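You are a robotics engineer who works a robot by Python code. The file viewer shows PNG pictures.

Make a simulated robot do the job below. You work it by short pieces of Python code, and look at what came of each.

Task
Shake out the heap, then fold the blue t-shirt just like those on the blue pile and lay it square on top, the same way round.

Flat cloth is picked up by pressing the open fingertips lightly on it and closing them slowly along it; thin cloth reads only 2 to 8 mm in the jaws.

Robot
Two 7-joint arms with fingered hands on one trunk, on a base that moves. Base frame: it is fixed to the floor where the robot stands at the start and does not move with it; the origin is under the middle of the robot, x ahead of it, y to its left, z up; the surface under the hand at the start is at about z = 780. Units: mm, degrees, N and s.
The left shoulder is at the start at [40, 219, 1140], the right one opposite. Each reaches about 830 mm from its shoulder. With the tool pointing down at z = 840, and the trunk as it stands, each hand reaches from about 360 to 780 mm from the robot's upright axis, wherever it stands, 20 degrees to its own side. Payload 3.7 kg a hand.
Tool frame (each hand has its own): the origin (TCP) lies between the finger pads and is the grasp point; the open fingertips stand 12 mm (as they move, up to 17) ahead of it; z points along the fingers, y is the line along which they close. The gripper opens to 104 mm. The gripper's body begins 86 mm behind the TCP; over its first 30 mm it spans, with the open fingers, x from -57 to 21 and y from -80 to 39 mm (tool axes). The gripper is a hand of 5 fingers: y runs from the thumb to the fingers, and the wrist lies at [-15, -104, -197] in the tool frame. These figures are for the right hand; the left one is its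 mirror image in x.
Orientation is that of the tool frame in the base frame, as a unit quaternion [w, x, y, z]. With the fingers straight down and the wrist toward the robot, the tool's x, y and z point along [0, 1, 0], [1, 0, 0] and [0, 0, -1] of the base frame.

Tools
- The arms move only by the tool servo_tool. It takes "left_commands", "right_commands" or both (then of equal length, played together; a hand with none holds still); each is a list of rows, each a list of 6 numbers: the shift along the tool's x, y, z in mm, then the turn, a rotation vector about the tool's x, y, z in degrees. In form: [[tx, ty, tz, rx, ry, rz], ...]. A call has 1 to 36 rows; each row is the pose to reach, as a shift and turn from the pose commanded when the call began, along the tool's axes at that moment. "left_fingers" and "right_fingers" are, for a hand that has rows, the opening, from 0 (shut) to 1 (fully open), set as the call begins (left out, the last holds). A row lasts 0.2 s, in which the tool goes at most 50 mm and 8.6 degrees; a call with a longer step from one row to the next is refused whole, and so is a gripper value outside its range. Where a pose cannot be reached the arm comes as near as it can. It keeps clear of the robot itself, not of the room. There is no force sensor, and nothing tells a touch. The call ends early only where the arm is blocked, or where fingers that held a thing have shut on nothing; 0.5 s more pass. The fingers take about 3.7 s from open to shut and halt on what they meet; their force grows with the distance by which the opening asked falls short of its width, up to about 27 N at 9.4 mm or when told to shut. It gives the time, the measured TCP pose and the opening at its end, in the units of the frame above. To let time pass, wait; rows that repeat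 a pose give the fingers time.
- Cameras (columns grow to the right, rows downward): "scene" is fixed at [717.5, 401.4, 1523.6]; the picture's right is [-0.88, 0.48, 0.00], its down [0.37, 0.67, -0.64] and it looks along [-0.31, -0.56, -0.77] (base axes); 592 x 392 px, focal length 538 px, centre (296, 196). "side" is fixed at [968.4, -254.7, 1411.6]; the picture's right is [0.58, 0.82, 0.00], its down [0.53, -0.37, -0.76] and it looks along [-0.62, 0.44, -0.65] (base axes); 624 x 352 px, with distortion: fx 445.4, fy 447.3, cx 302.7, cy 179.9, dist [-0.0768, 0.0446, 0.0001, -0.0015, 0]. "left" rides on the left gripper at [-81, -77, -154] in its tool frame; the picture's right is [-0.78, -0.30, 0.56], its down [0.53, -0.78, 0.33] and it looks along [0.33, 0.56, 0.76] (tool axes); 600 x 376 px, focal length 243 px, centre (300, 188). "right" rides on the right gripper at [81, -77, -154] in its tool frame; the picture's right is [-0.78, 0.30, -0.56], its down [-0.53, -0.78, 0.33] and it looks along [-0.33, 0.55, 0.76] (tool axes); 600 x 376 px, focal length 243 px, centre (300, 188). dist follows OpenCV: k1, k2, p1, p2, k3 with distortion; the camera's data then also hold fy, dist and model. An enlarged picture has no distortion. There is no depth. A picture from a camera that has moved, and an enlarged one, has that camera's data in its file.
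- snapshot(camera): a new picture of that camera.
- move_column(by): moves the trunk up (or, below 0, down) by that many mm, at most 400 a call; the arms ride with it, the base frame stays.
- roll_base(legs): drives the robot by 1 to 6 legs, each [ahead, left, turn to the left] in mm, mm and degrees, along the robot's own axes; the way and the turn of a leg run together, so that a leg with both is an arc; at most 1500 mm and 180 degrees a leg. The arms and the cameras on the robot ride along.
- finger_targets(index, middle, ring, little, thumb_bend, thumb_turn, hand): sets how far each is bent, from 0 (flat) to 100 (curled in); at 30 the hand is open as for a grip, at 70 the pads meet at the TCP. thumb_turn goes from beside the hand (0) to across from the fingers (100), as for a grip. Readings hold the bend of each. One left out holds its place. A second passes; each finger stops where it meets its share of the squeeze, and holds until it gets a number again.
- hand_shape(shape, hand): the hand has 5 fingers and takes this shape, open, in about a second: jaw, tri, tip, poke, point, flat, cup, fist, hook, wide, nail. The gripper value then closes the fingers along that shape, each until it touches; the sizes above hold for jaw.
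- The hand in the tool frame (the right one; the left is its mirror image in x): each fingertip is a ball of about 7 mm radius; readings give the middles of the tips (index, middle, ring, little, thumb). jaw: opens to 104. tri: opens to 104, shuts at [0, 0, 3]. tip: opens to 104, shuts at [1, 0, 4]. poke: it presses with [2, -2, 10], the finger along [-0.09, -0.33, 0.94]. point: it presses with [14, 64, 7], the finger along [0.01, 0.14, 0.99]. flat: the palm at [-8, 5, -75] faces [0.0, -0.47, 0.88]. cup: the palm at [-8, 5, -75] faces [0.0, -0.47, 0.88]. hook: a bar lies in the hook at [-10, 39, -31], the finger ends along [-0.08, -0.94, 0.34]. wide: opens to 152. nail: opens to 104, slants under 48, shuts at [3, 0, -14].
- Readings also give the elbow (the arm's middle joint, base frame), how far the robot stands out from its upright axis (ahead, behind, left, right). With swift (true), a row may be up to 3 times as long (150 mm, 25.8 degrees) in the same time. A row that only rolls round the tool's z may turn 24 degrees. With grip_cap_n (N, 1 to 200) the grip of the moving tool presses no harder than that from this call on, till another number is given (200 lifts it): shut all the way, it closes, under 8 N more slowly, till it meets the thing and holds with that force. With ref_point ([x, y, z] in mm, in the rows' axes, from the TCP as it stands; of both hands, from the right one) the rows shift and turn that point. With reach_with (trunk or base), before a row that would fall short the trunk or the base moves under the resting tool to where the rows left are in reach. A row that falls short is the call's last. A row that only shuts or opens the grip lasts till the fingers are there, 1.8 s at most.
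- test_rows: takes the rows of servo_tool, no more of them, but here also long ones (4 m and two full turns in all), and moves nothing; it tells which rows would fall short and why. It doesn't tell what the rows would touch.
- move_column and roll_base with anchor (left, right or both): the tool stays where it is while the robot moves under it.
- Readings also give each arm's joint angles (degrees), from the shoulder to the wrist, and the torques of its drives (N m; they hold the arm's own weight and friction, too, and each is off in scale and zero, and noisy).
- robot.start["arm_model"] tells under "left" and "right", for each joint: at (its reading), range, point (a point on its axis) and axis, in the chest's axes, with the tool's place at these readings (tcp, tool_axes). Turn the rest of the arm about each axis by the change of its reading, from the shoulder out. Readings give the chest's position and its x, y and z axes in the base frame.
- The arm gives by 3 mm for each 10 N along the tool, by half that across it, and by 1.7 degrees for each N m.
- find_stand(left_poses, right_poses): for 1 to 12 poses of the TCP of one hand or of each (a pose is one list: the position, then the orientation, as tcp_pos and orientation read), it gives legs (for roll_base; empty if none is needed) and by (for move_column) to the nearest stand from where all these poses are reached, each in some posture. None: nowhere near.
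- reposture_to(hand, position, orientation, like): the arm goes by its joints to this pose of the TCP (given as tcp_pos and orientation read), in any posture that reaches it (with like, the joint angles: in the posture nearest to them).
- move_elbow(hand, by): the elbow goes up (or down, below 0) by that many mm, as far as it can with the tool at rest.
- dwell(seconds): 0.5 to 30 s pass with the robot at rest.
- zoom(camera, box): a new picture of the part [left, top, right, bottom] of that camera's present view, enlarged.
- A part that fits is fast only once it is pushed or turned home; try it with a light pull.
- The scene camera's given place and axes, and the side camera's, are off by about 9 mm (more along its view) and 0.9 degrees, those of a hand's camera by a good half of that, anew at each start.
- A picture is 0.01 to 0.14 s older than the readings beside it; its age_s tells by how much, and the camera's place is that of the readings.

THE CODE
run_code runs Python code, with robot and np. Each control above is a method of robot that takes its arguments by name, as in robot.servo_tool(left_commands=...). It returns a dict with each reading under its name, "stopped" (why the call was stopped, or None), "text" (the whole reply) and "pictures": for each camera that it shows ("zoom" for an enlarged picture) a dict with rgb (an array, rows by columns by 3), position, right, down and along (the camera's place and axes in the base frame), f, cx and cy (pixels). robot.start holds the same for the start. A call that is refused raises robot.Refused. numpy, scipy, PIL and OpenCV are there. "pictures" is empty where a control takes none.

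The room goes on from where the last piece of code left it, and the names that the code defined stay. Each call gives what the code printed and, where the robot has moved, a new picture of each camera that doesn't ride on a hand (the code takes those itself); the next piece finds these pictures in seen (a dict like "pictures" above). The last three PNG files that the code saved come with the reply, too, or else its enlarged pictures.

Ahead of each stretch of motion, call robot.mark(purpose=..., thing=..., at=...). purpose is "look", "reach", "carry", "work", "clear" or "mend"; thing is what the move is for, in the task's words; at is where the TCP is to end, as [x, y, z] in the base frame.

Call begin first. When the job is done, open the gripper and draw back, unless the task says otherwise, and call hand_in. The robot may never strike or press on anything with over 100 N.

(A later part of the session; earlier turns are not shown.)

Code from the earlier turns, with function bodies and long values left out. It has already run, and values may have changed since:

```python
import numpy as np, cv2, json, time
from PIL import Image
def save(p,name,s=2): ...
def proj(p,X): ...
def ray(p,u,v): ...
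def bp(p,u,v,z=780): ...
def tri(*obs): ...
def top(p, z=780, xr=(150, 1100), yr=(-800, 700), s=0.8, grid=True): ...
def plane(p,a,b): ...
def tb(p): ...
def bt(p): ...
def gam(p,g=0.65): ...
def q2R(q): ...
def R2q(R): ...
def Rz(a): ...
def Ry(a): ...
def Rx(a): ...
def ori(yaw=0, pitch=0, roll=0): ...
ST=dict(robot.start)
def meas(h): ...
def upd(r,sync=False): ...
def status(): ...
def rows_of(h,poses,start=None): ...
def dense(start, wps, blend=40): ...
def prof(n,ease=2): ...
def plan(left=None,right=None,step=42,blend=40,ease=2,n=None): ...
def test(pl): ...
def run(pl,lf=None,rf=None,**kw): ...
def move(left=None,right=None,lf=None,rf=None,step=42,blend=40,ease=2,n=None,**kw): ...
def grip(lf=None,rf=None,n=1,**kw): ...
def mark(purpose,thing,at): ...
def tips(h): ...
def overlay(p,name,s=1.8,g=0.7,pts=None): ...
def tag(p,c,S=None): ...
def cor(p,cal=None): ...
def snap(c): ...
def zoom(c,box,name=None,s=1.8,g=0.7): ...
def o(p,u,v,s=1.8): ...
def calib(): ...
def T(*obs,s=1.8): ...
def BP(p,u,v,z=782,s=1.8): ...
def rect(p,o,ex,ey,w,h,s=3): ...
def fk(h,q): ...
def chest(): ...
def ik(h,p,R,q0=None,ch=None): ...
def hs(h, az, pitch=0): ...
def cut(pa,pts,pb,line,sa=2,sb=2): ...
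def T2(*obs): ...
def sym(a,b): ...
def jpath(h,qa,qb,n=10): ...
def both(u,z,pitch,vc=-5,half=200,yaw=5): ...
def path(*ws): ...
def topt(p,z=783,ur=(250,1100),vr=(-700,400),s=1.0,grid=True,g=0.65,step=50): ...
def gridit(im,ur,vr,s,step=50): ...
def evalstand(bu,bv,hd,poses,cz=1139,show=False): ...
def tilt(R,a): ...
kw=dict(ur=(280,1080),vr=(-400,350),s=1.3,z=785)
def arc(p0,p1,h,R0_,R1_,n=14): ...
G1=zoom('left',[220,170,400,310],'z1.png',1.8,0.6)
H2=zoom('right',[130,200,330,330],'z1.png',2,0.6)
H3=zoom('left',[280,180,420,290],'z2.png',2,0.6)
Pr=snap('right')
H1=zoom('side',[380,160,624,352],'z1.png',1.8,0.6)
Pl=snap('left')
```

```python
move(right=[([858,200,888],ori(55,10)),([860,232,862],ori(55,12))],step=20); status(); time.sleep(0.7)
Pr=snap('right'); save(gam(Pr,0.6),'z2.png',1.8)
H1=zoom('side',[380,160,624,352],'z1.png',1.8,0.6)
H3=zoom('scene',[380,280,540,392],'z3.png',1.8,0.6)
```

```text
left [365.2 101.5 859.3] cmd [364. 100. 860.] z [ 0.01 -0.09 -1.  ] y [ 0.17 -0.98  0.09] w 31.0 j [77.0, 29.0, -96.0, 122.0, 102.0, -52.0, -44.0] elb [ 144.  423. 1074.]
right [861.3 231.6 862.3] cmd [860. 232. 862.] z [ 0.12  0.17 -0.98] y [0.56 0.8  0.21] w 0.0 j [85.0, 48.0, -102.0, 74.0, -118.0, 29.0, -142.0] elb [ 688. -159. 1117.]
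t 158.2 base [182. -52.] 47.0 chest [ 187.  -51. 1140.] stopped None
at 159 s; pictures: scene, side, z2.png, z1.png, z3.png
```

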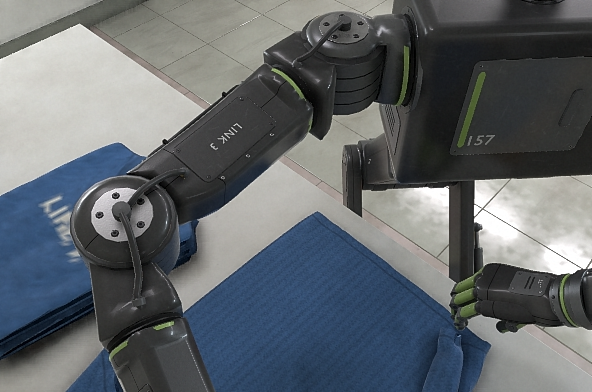

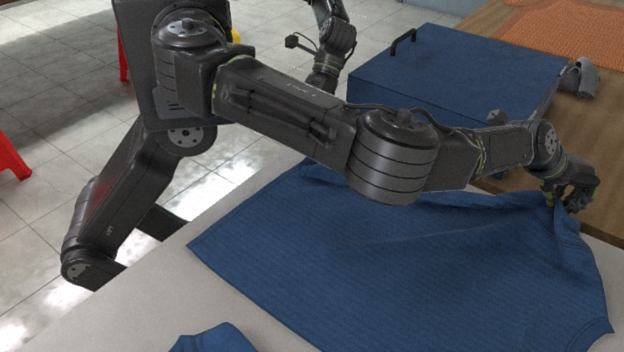

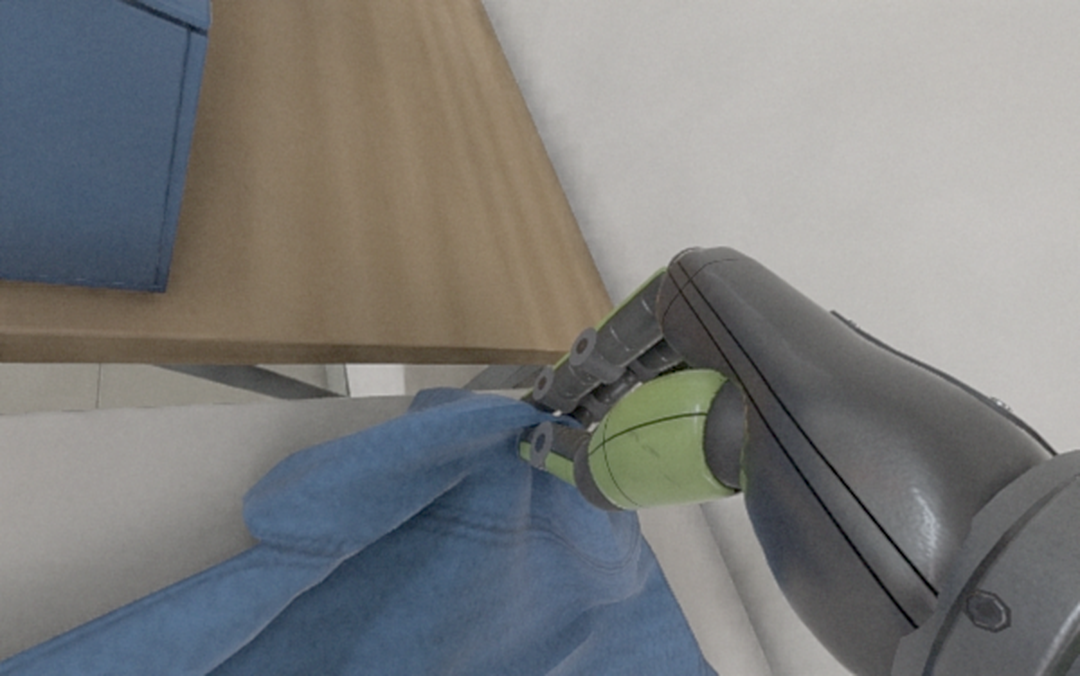

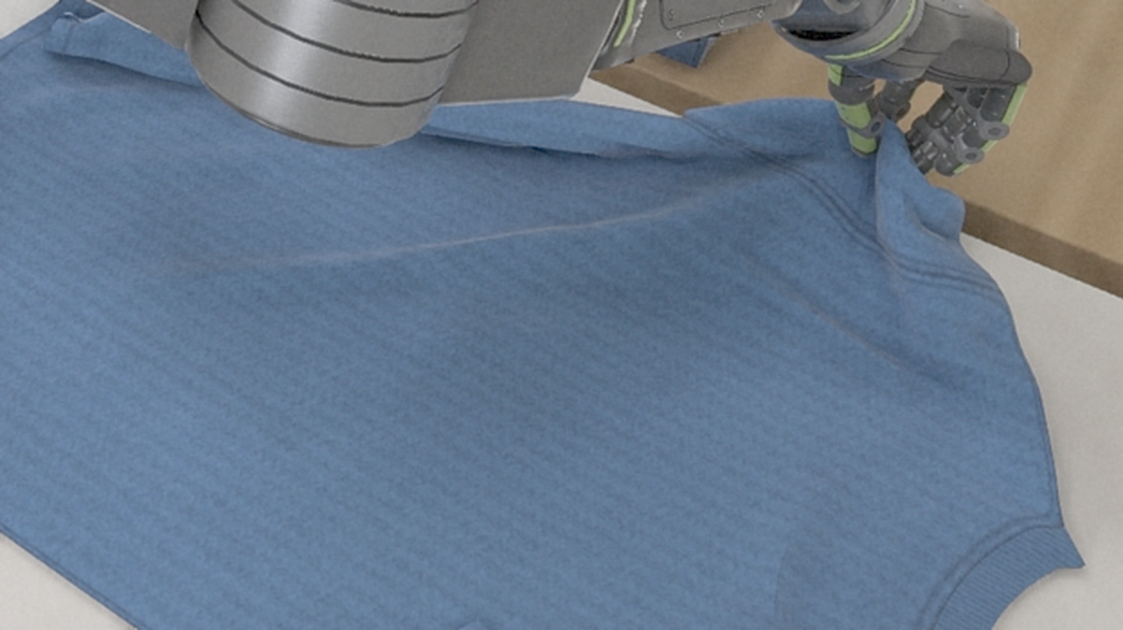

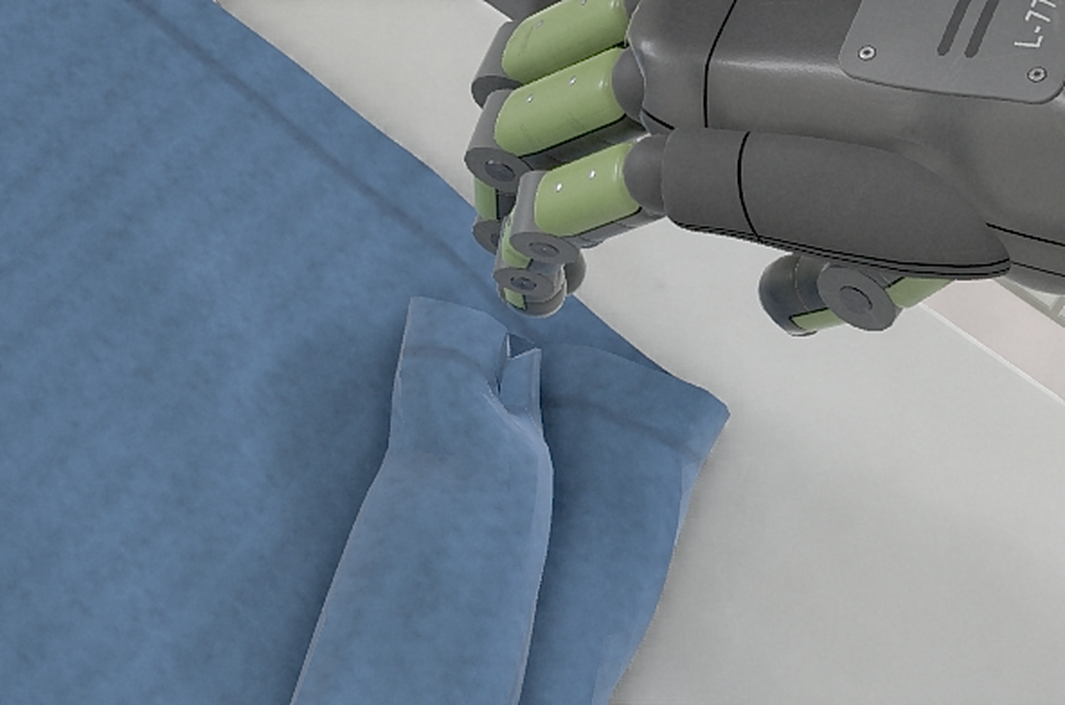

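```python
H4=zoom('left',[200,180,400,330],'z1.png',1.8,0.6)
H5=zoom('side',[280,130,400,220],'z2.png',1.8,0.6)
H6=zoom('scene',[400,310,510,392],'z3.png',1.8,0.6)
```

```text
at 159 s; pictures: z1.png, z2.png, z3.png
```

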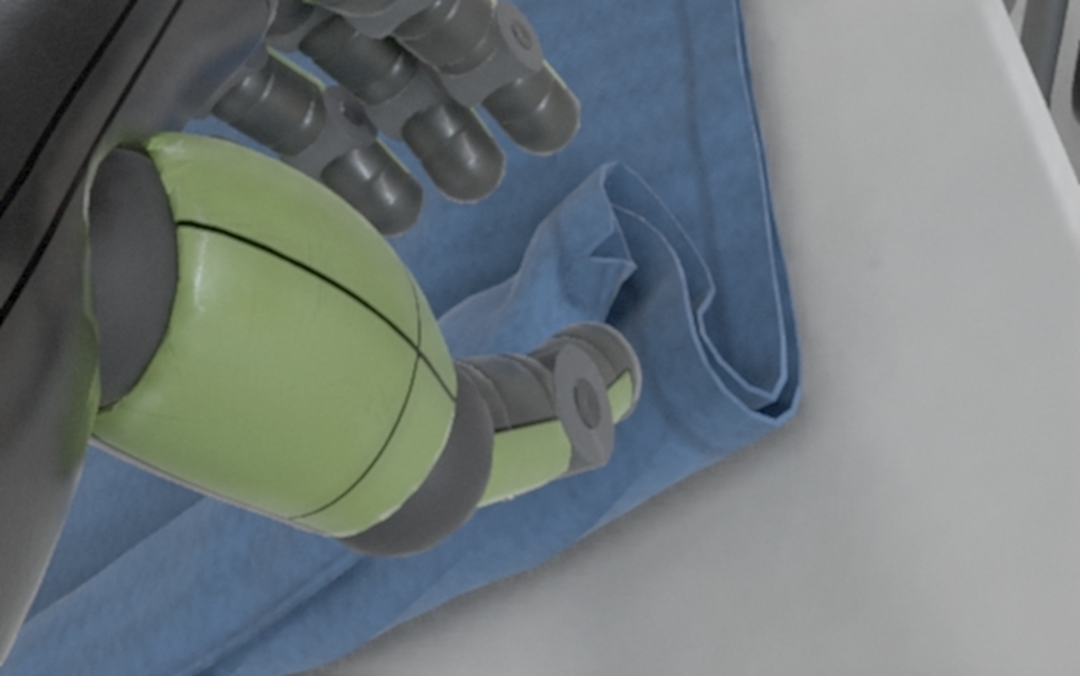

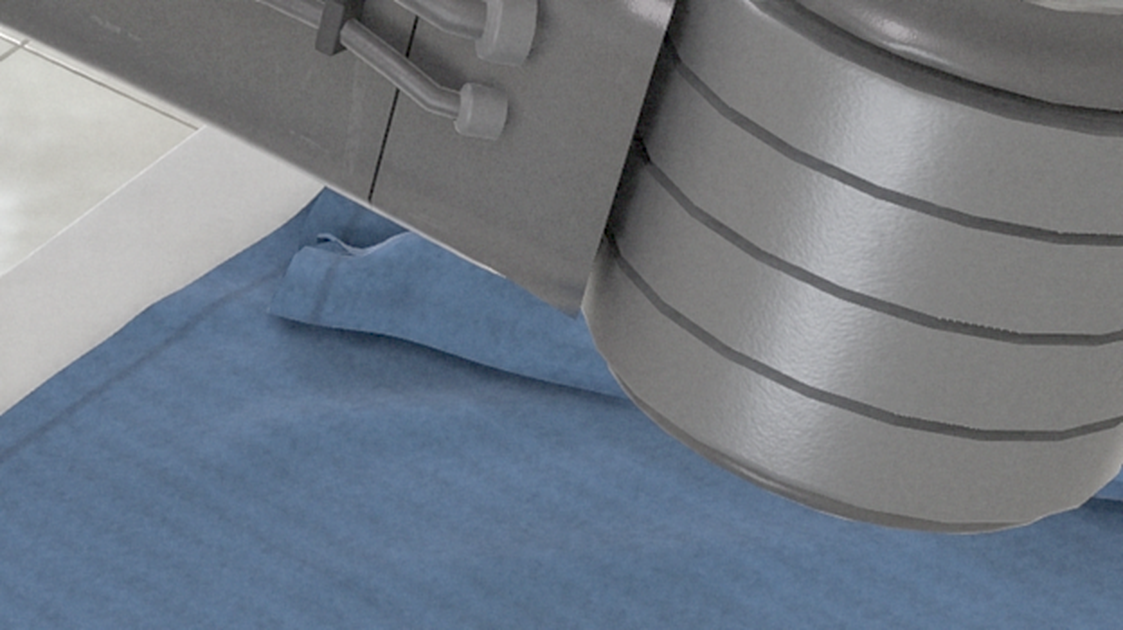

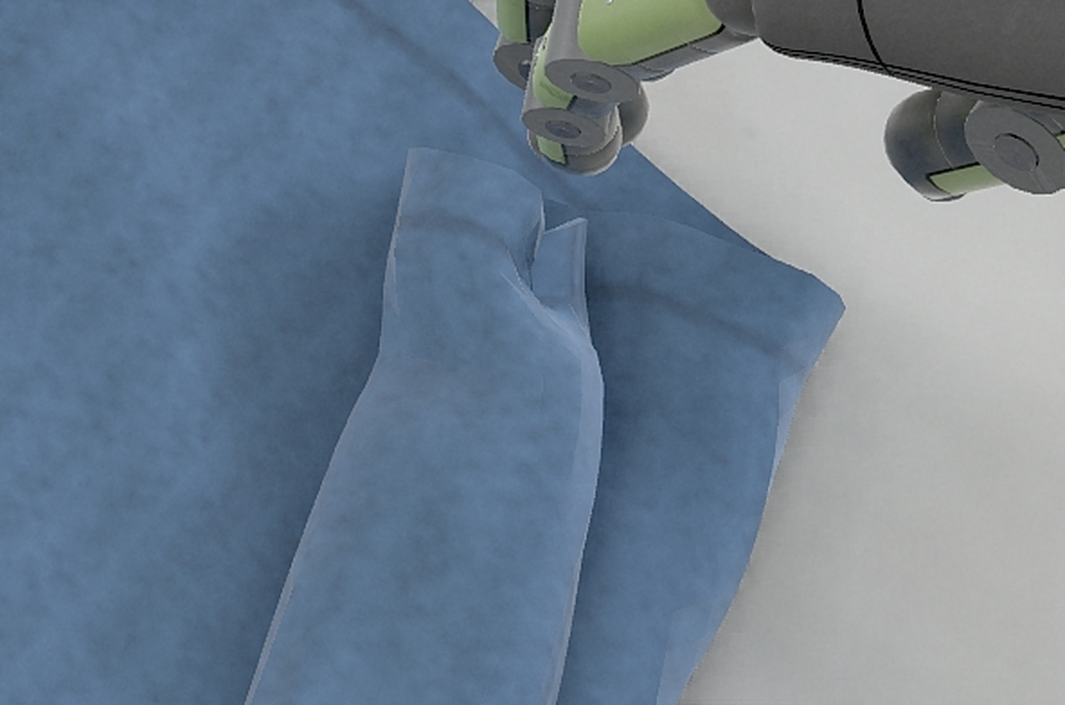

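```python
T((H4,636,265),(H6,585,218));T((H5,322,234),(H6,585,218))
T((H4,610,163),(H6,409,149));T((H5,270,313),(H6,409,149))
T((H4,604,318),(H6,597,350));T((H5,410,232),(H6,597,350))
T((H4,780,422),(H6,845,308))
cut(H6,[(603,400),(585,560),(558,700)],H4,[(360,555),(200,676)],1.8,1.8)
```

```text
[378.2  90.9 804.8] [[0.3, 5.1], [-3.7, -5.6]]
[377.8  92.5 801.8] [[-0.5, -0.4], [-0.5, 1.3]]
[384.1  61.7 798. ] [[0.1, 4.3], [-2.8, -5.3]]
[380.8  62.3 790.4] [[-0.2, -0.1], [-0.1, 0.5]]
[392.2 101.  798.5] [[0.7, 14.9], [-11.7, -16.6]]
[400.  107.3 805.2] [[-2.4, -1.9], [-2.7, 5.5]]
[357.4 129.  796.9] [[1.2, 9.8], [-7.5, -8.5]]
[403.9 112.3 803.6] [555. 408.]
[432.6 125.4 810.7] [434. 499.]
[456.2 134.7 814. ] [344. 567.]
at 159 s; pictures: none, as the robot has not moved
```

```python
mark('mend','blue t-shirt',[396,88,797])
move(left=[([394,88,835],ori(-70,0)),([396,87,797.5],ori(-70,-3))],lf=0.45,step=16)
G1=zoom('left',[220,170,400,310],'z1.png',1.6,0.6)
grip(lf=0); status(); print(ST['left_fingertips'])
G1=zoom('left',[220,170,400,310],'z2.png',1.6,0.6)
H6=zoom('scene',[400,290,520,392],'z3.png',1.6,0.6)
```

```text
left [397.7  88.9 797.3] cmd [396.   87.  797.5] z [-0.02  0.05 -1.  ] y [ 0.34 -0.94 -0.05] w 0.0 j [76.0, 19.0, -104.0, 116.0, 82.0, -47.0, -23.0] elb [ 190.  401. 1060.]
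right [861.2 231.6 862.4] cmd [860. 232. 862.] z [ 0.12  0.17 -0.98] y [0.56 0.8  0.21] w 0.0 j [86.0, 48.0, -104.0, 74.0, -118.0, 29.0, -141.0] elb [ 689. -157. 1121.]
t 164.7 base [182. -52.] 47.0 chest [ 188.  -51. 1139.] stopped None
[[-7.5, 6.7, 5.4], [13.4, 3.9, 4.0], [26.5, 0.6, 0.6], [42.8, 1.8, -12.5], [-0.2, -8.6, 3.5]]
at 165 s; pictures: scene, side, z1.png, z2.png, z3.png
```

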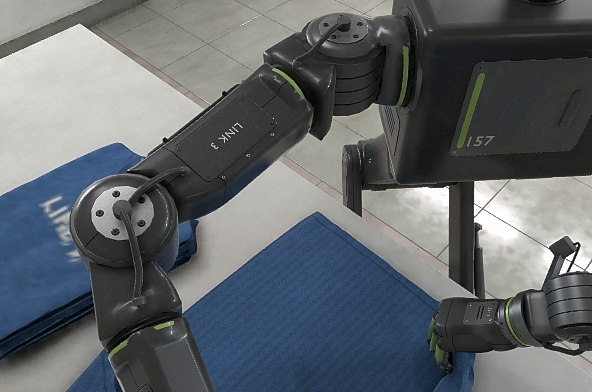

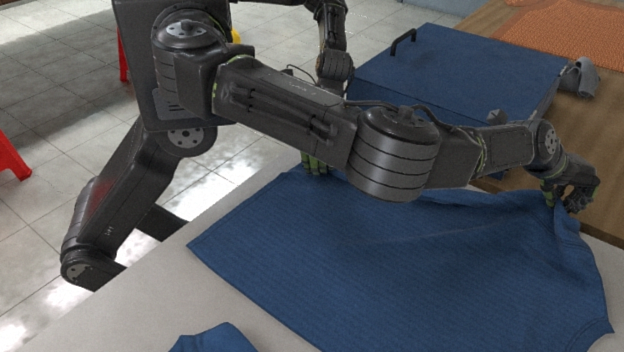

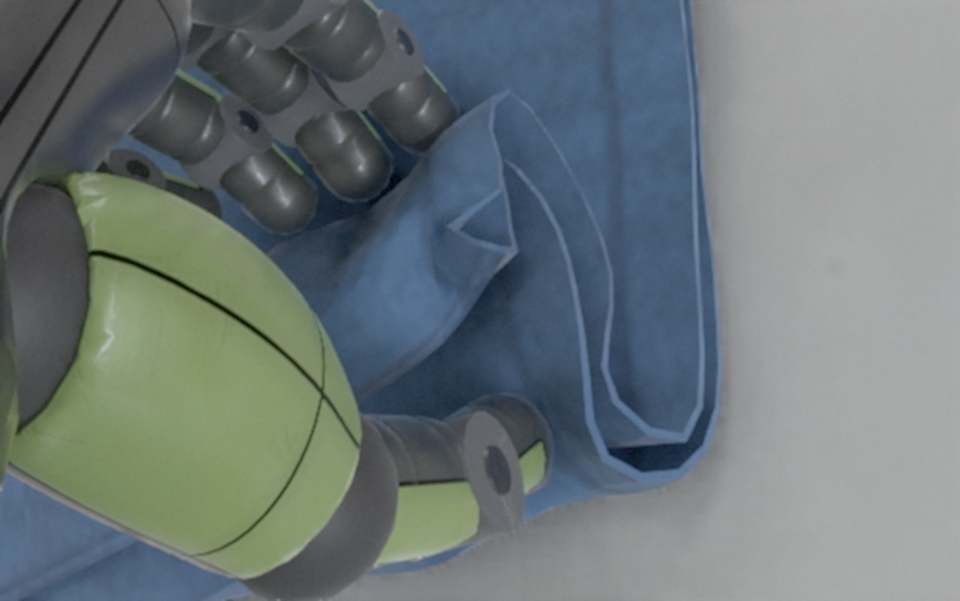

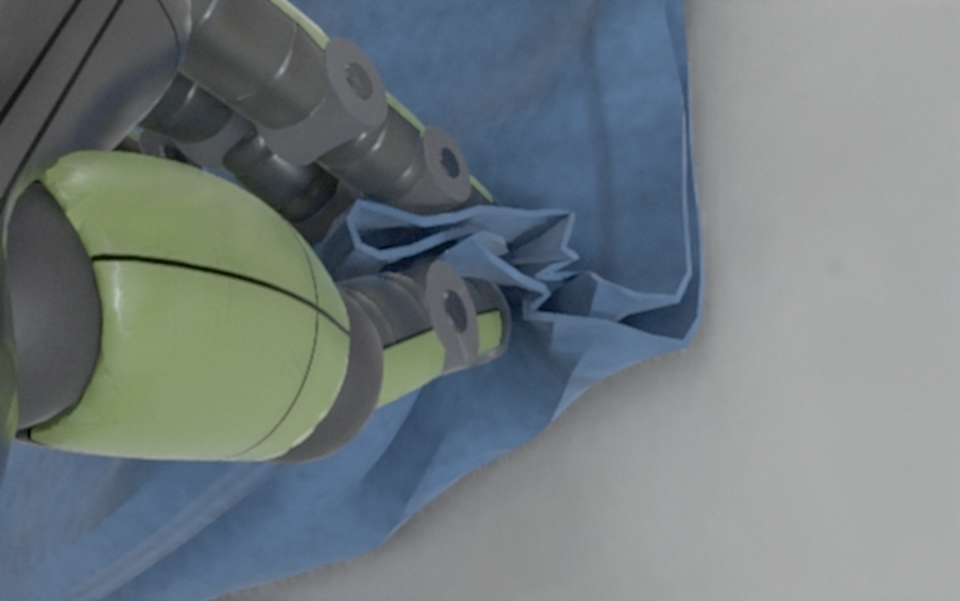

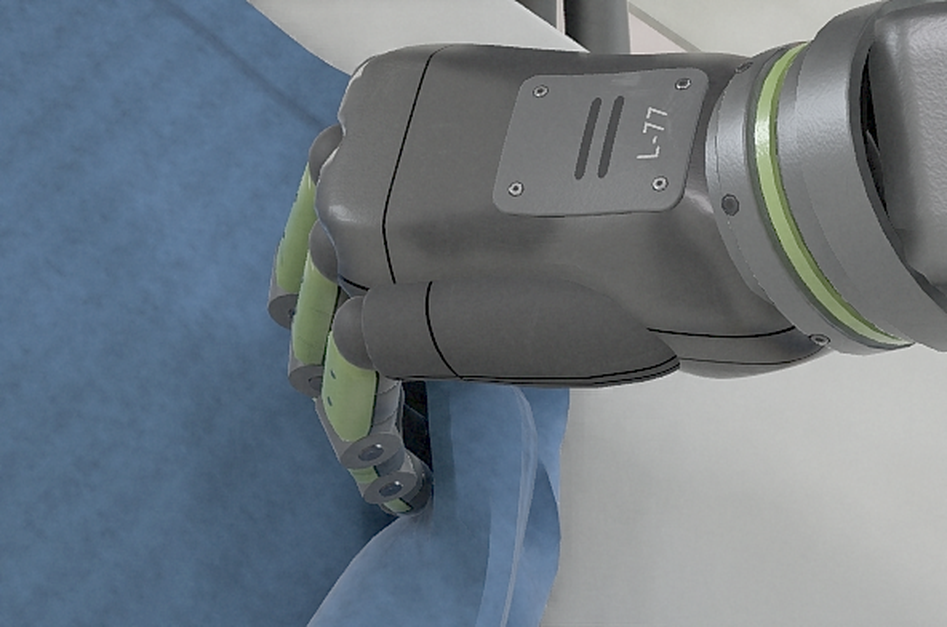

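```python
move(left=[([385,110,820],ori(-75,-5)),([368,135,818],ori(-85,-10))],right=[([860,200,850],ori(55,18)),([858,155,832],ori(55,25))],step=16); status(); time.sleep(0.7)
Pr=snap('right'); save(gam(Pr,0.6),'z2.png',1.8)
H1=zoom('side',[380,160,624,352],'z1.png',1.8,0.6)
Pl=snap('left'); save(gam(Pl,0.6),'z3.png',1.8)
```

```text
left [369.6 135.9 816.9] cmd [368. 135. 818.] z [-0.02  0.17 -0.98] y [ 0.09 -0.98 -0.18] w 0.0 j [82.0, 22.0, -103.0, 117.0, 93.0, -58.0, -41.0] elb [ 179.  414. 1090.]
right [858.2 154.1 831.9] cmd [858. 155. 832.] z [ 0.24  0.35 -0.91] y [0.52 0.74 0.42] w 0.0 j [60.0, 64.0, -81.0, 90.0, -160.0, 20.0, -116.0] elb [ 668. -260. 1064.]
t 167.7 base [182. -52.] 47.0 chest [ 188.  -52. 1138.] stopped None
at 168 s; pictures: scene, side, z2.png, z1.png, z3.png
```

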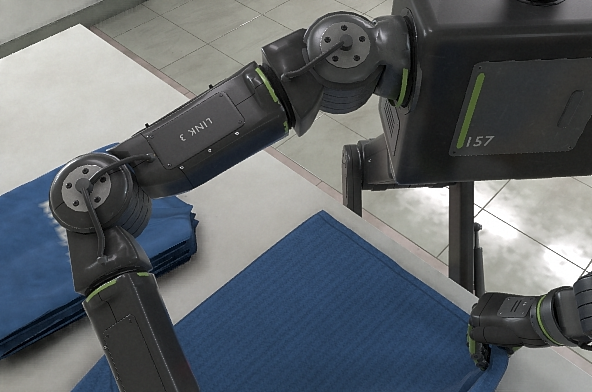

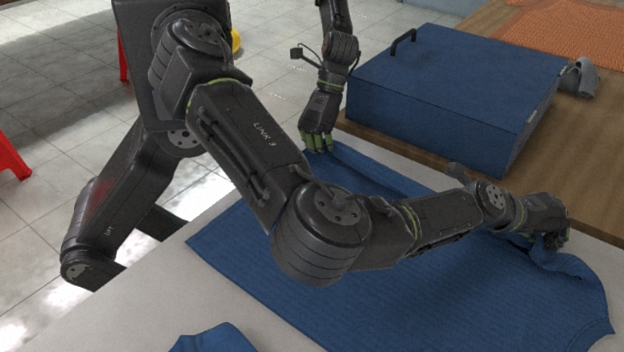

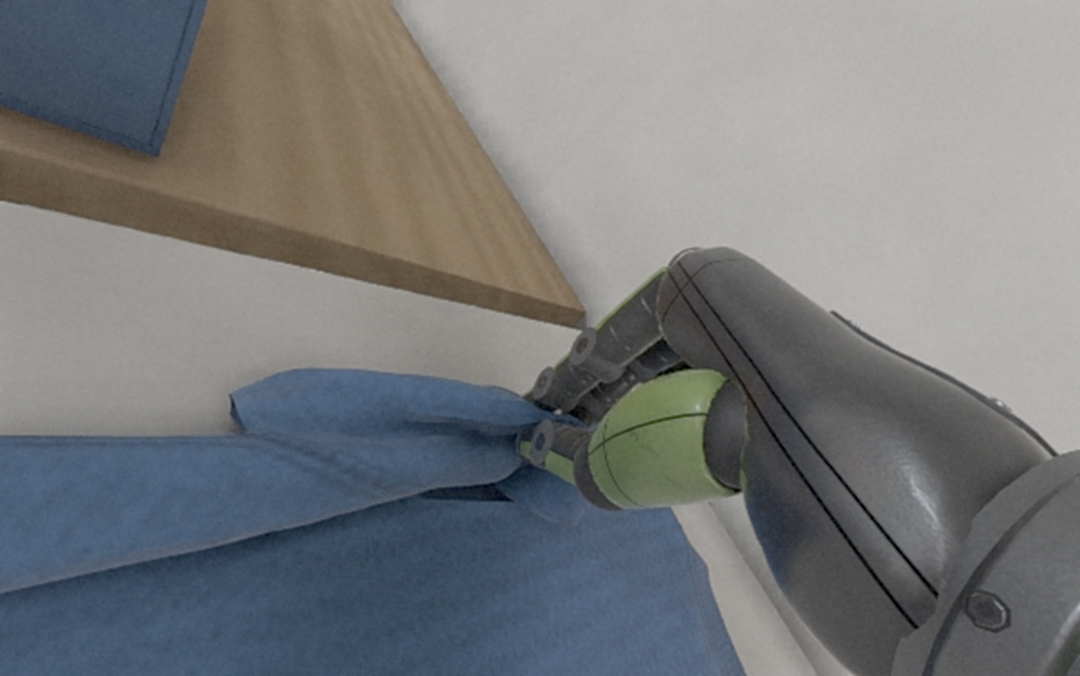

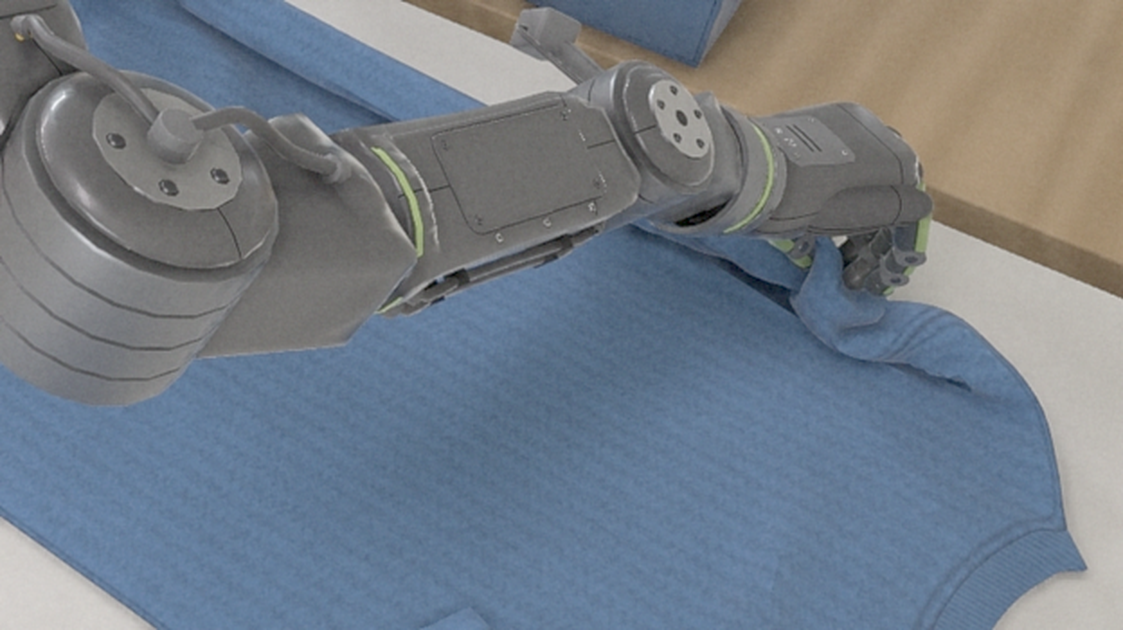

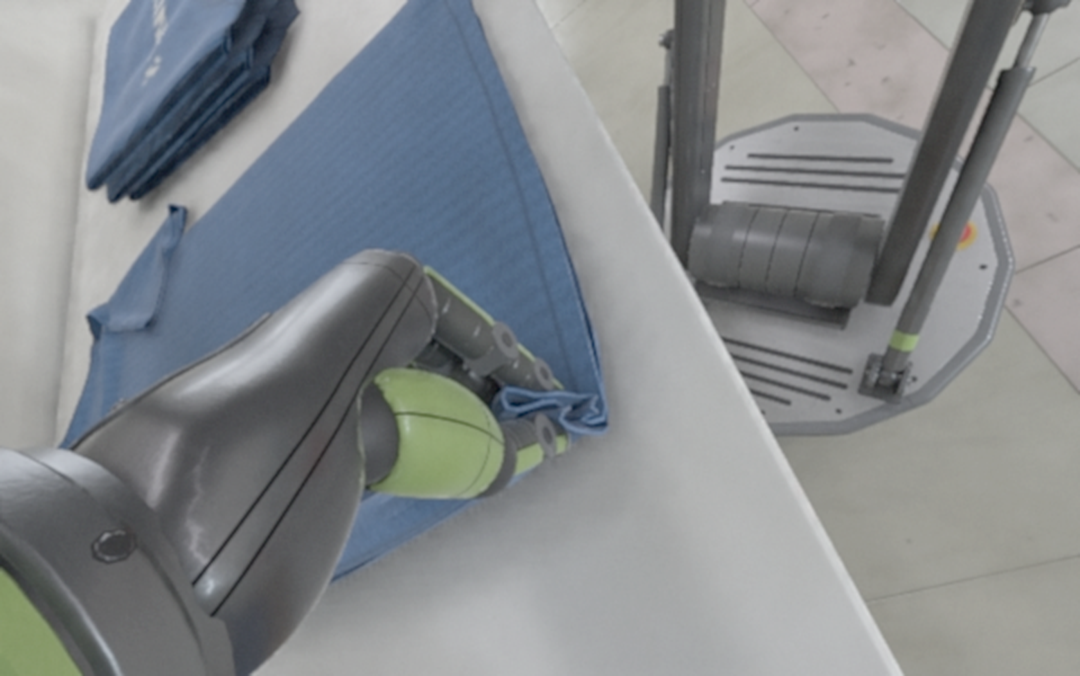

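```python
import inspect
status()
```

```text
left [369.6 135.9 816.9] cmd [368. 135. 818.] z [-0.02  0.17 -0.98] y [ 0.09 -0.98 -0.18] w 0.0 j [82.0, 22.0, -103.0, 117.0, 93.0, -58.0, -41.0] elb [ 179.  414. 1090.]
right [858.2 154.1 831.9] cmd [858. 155. 832.] z [ 0.24  0.35 -0.91] y [0.52 0.74 0.42] w 0.0 j [60.0, 64.0, -81.0, 90.0, -160.0, 20.0, -116.0] elb [ 668. -260. 1064.]
t 167.7 base [182. -52.] 47.0 chest [ 188.  -52. 1138.] stopped None
at 168 s; pictures: none, as the robot has not moved
```

```python
print(kw)
ps=snap('scene'); pd=snap('side'); pl_=snap('left'); pr_=snap('right')
a=np.hstack([cv2.resize(gam(pl_,0.7),None,fx=1.5,fy=1.5),cv2.resize(gam(pr_,0.7),None,fx=1.5,fy=1.5)])
Image.fromarray(a).save('h.png')
save(gam(ps,0.7),'s.png',2.2); save(gam(pd,0.7),'d.png',2.2)
```

```text
{'ur': (280, 1080), 'vr': (-400, 350), 's': 1.3, 'z': 785}
at 168 s; pictures: h.png, s.png, d.png
```

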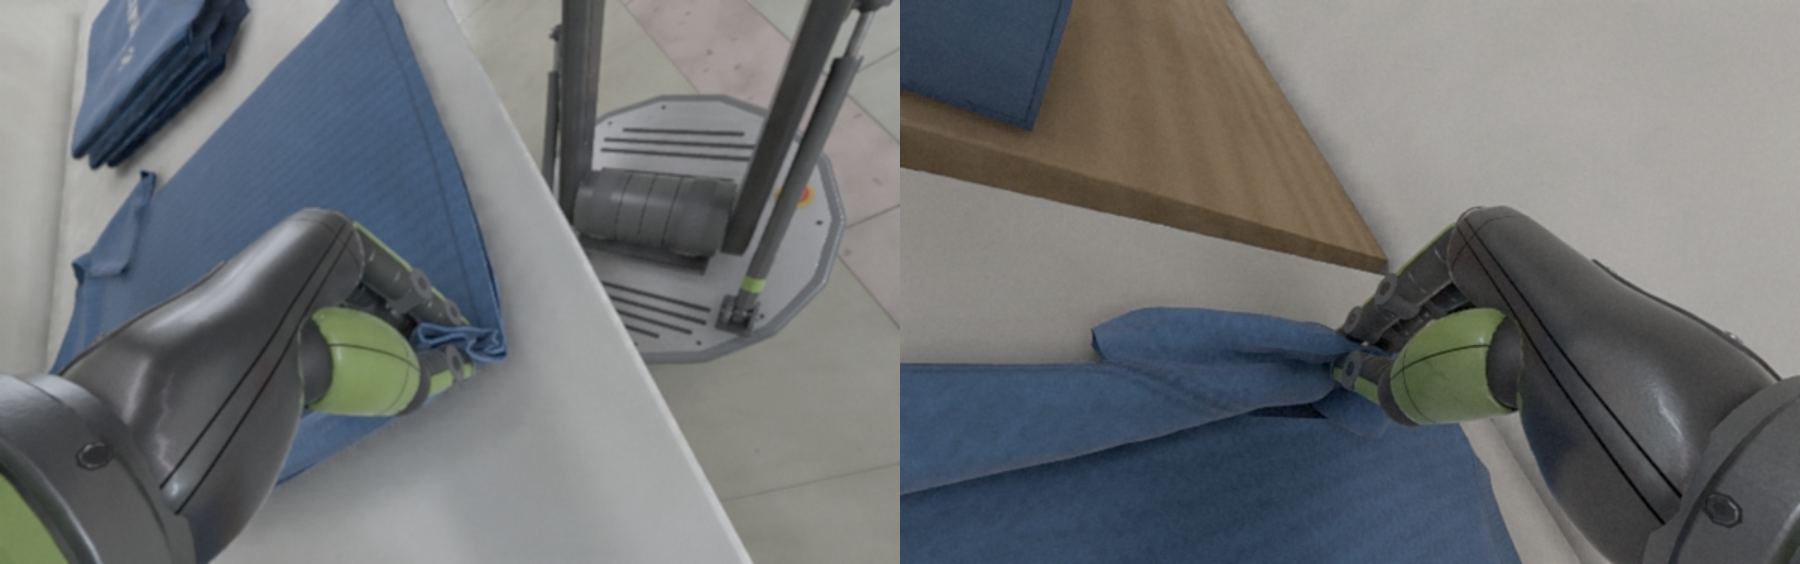

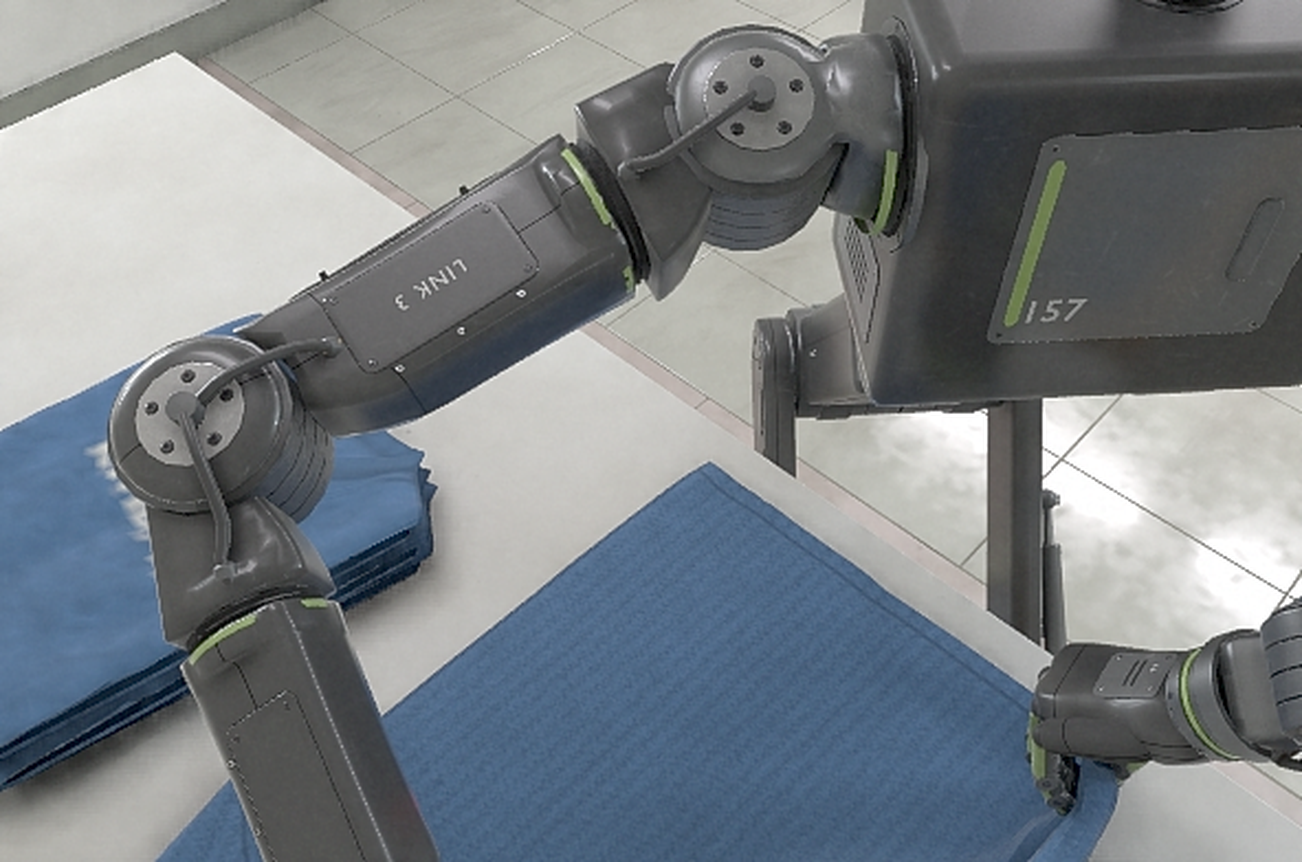

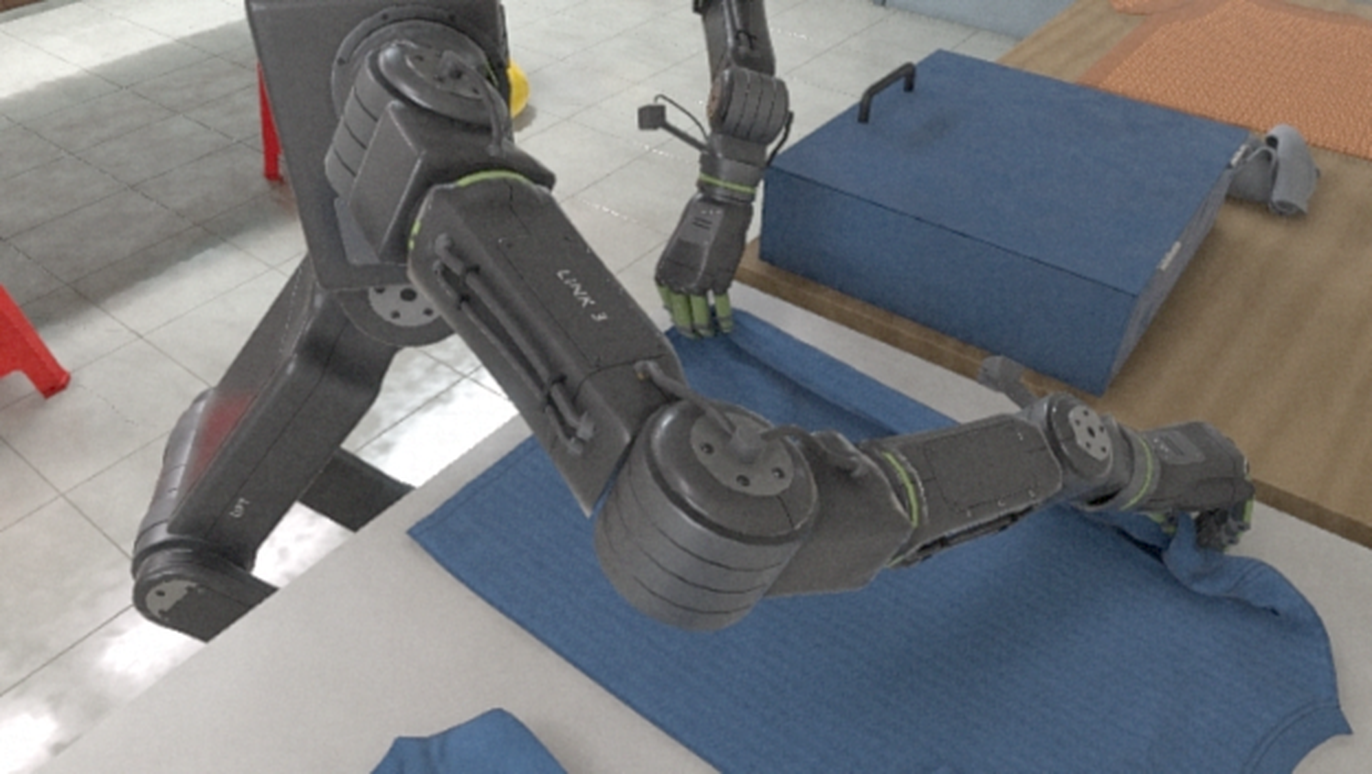

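```python
z1=zoom('side',(290,110,470,240),'z1.png',2.0)
z2=zoom('side',(470,190,624,352),'z2.png',2.0)
z3=zoom('right',(0,160,400,376),'z3.png',2.4)
print(z1['rgb'].shape,z2['rgb'].shape,z3['rgb'].shape)
```

```text
(350, 624, 3) (350, 624, 3) (376, 600, 3)
at 168 s; pictures: z1.png, z2.png, z3.png
```

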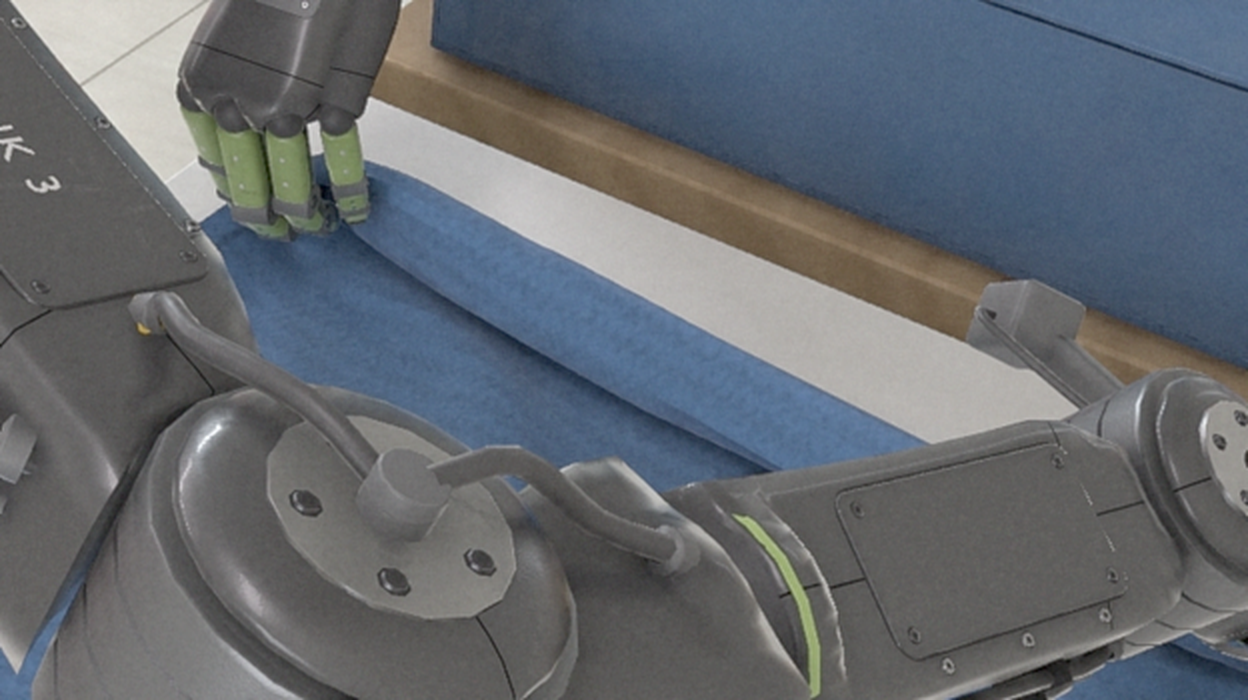

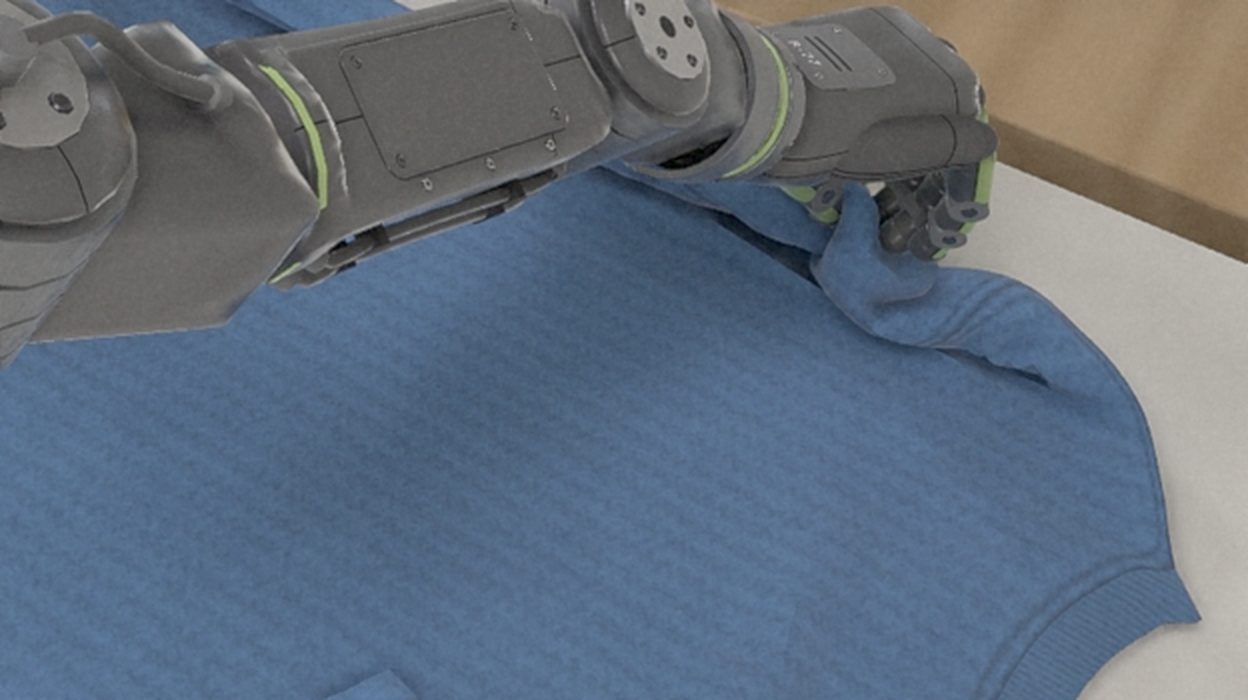

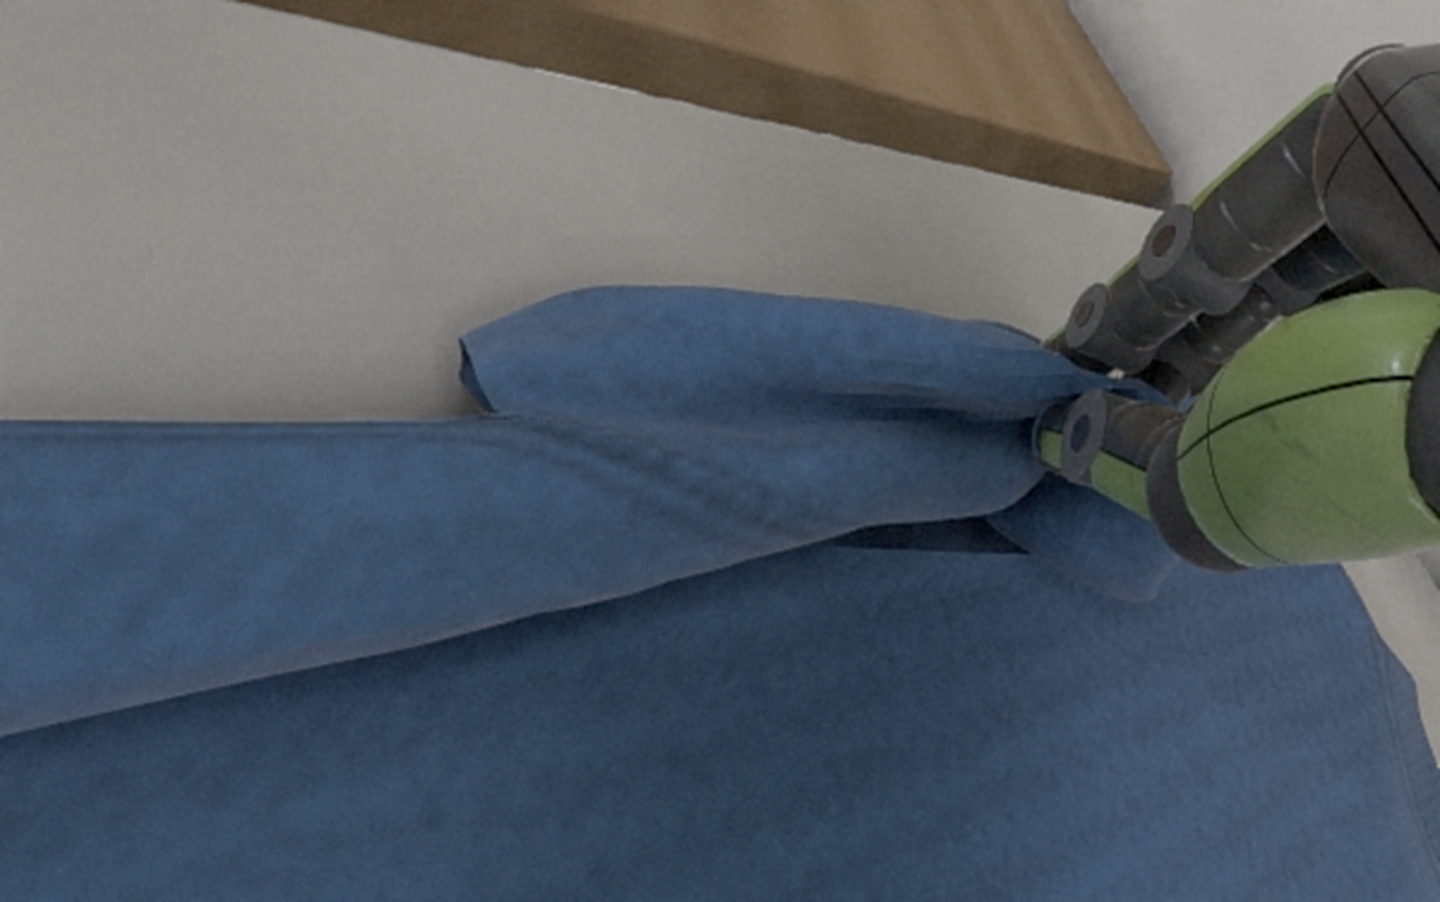

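```python
z4=zoom('left',(255,190,355,270),'z4.png',2.0,0.55)
z5=zoom('scene',(440,280,560,392),'z5.png',2.0,0.55)
z6=zoom('left',(20,90,170,270),'z6.png',2.0,0.6)
print(np.round(ST['left_fingertips'],1),np.round(ST['right_fingertips'],1))
```

```text
[[ -8.    7.2   5.2]
 [ 13.4   3.9   4. ]
 [ 26.5   0.6   0.6]
 [ 42.8   1.8 -12.5]
 [ -0.4  -8.8   4.3]] [[  5.9   3.4   3.6]
 [-13.1   1.6   3.7]
 [-26.5  -0.4   0.4]
 [-42.    2.2 -12.5]
 [  0.  -10.2   2.5]]
at 168 s; pictures: z4.png, z5.png, z6.png
```

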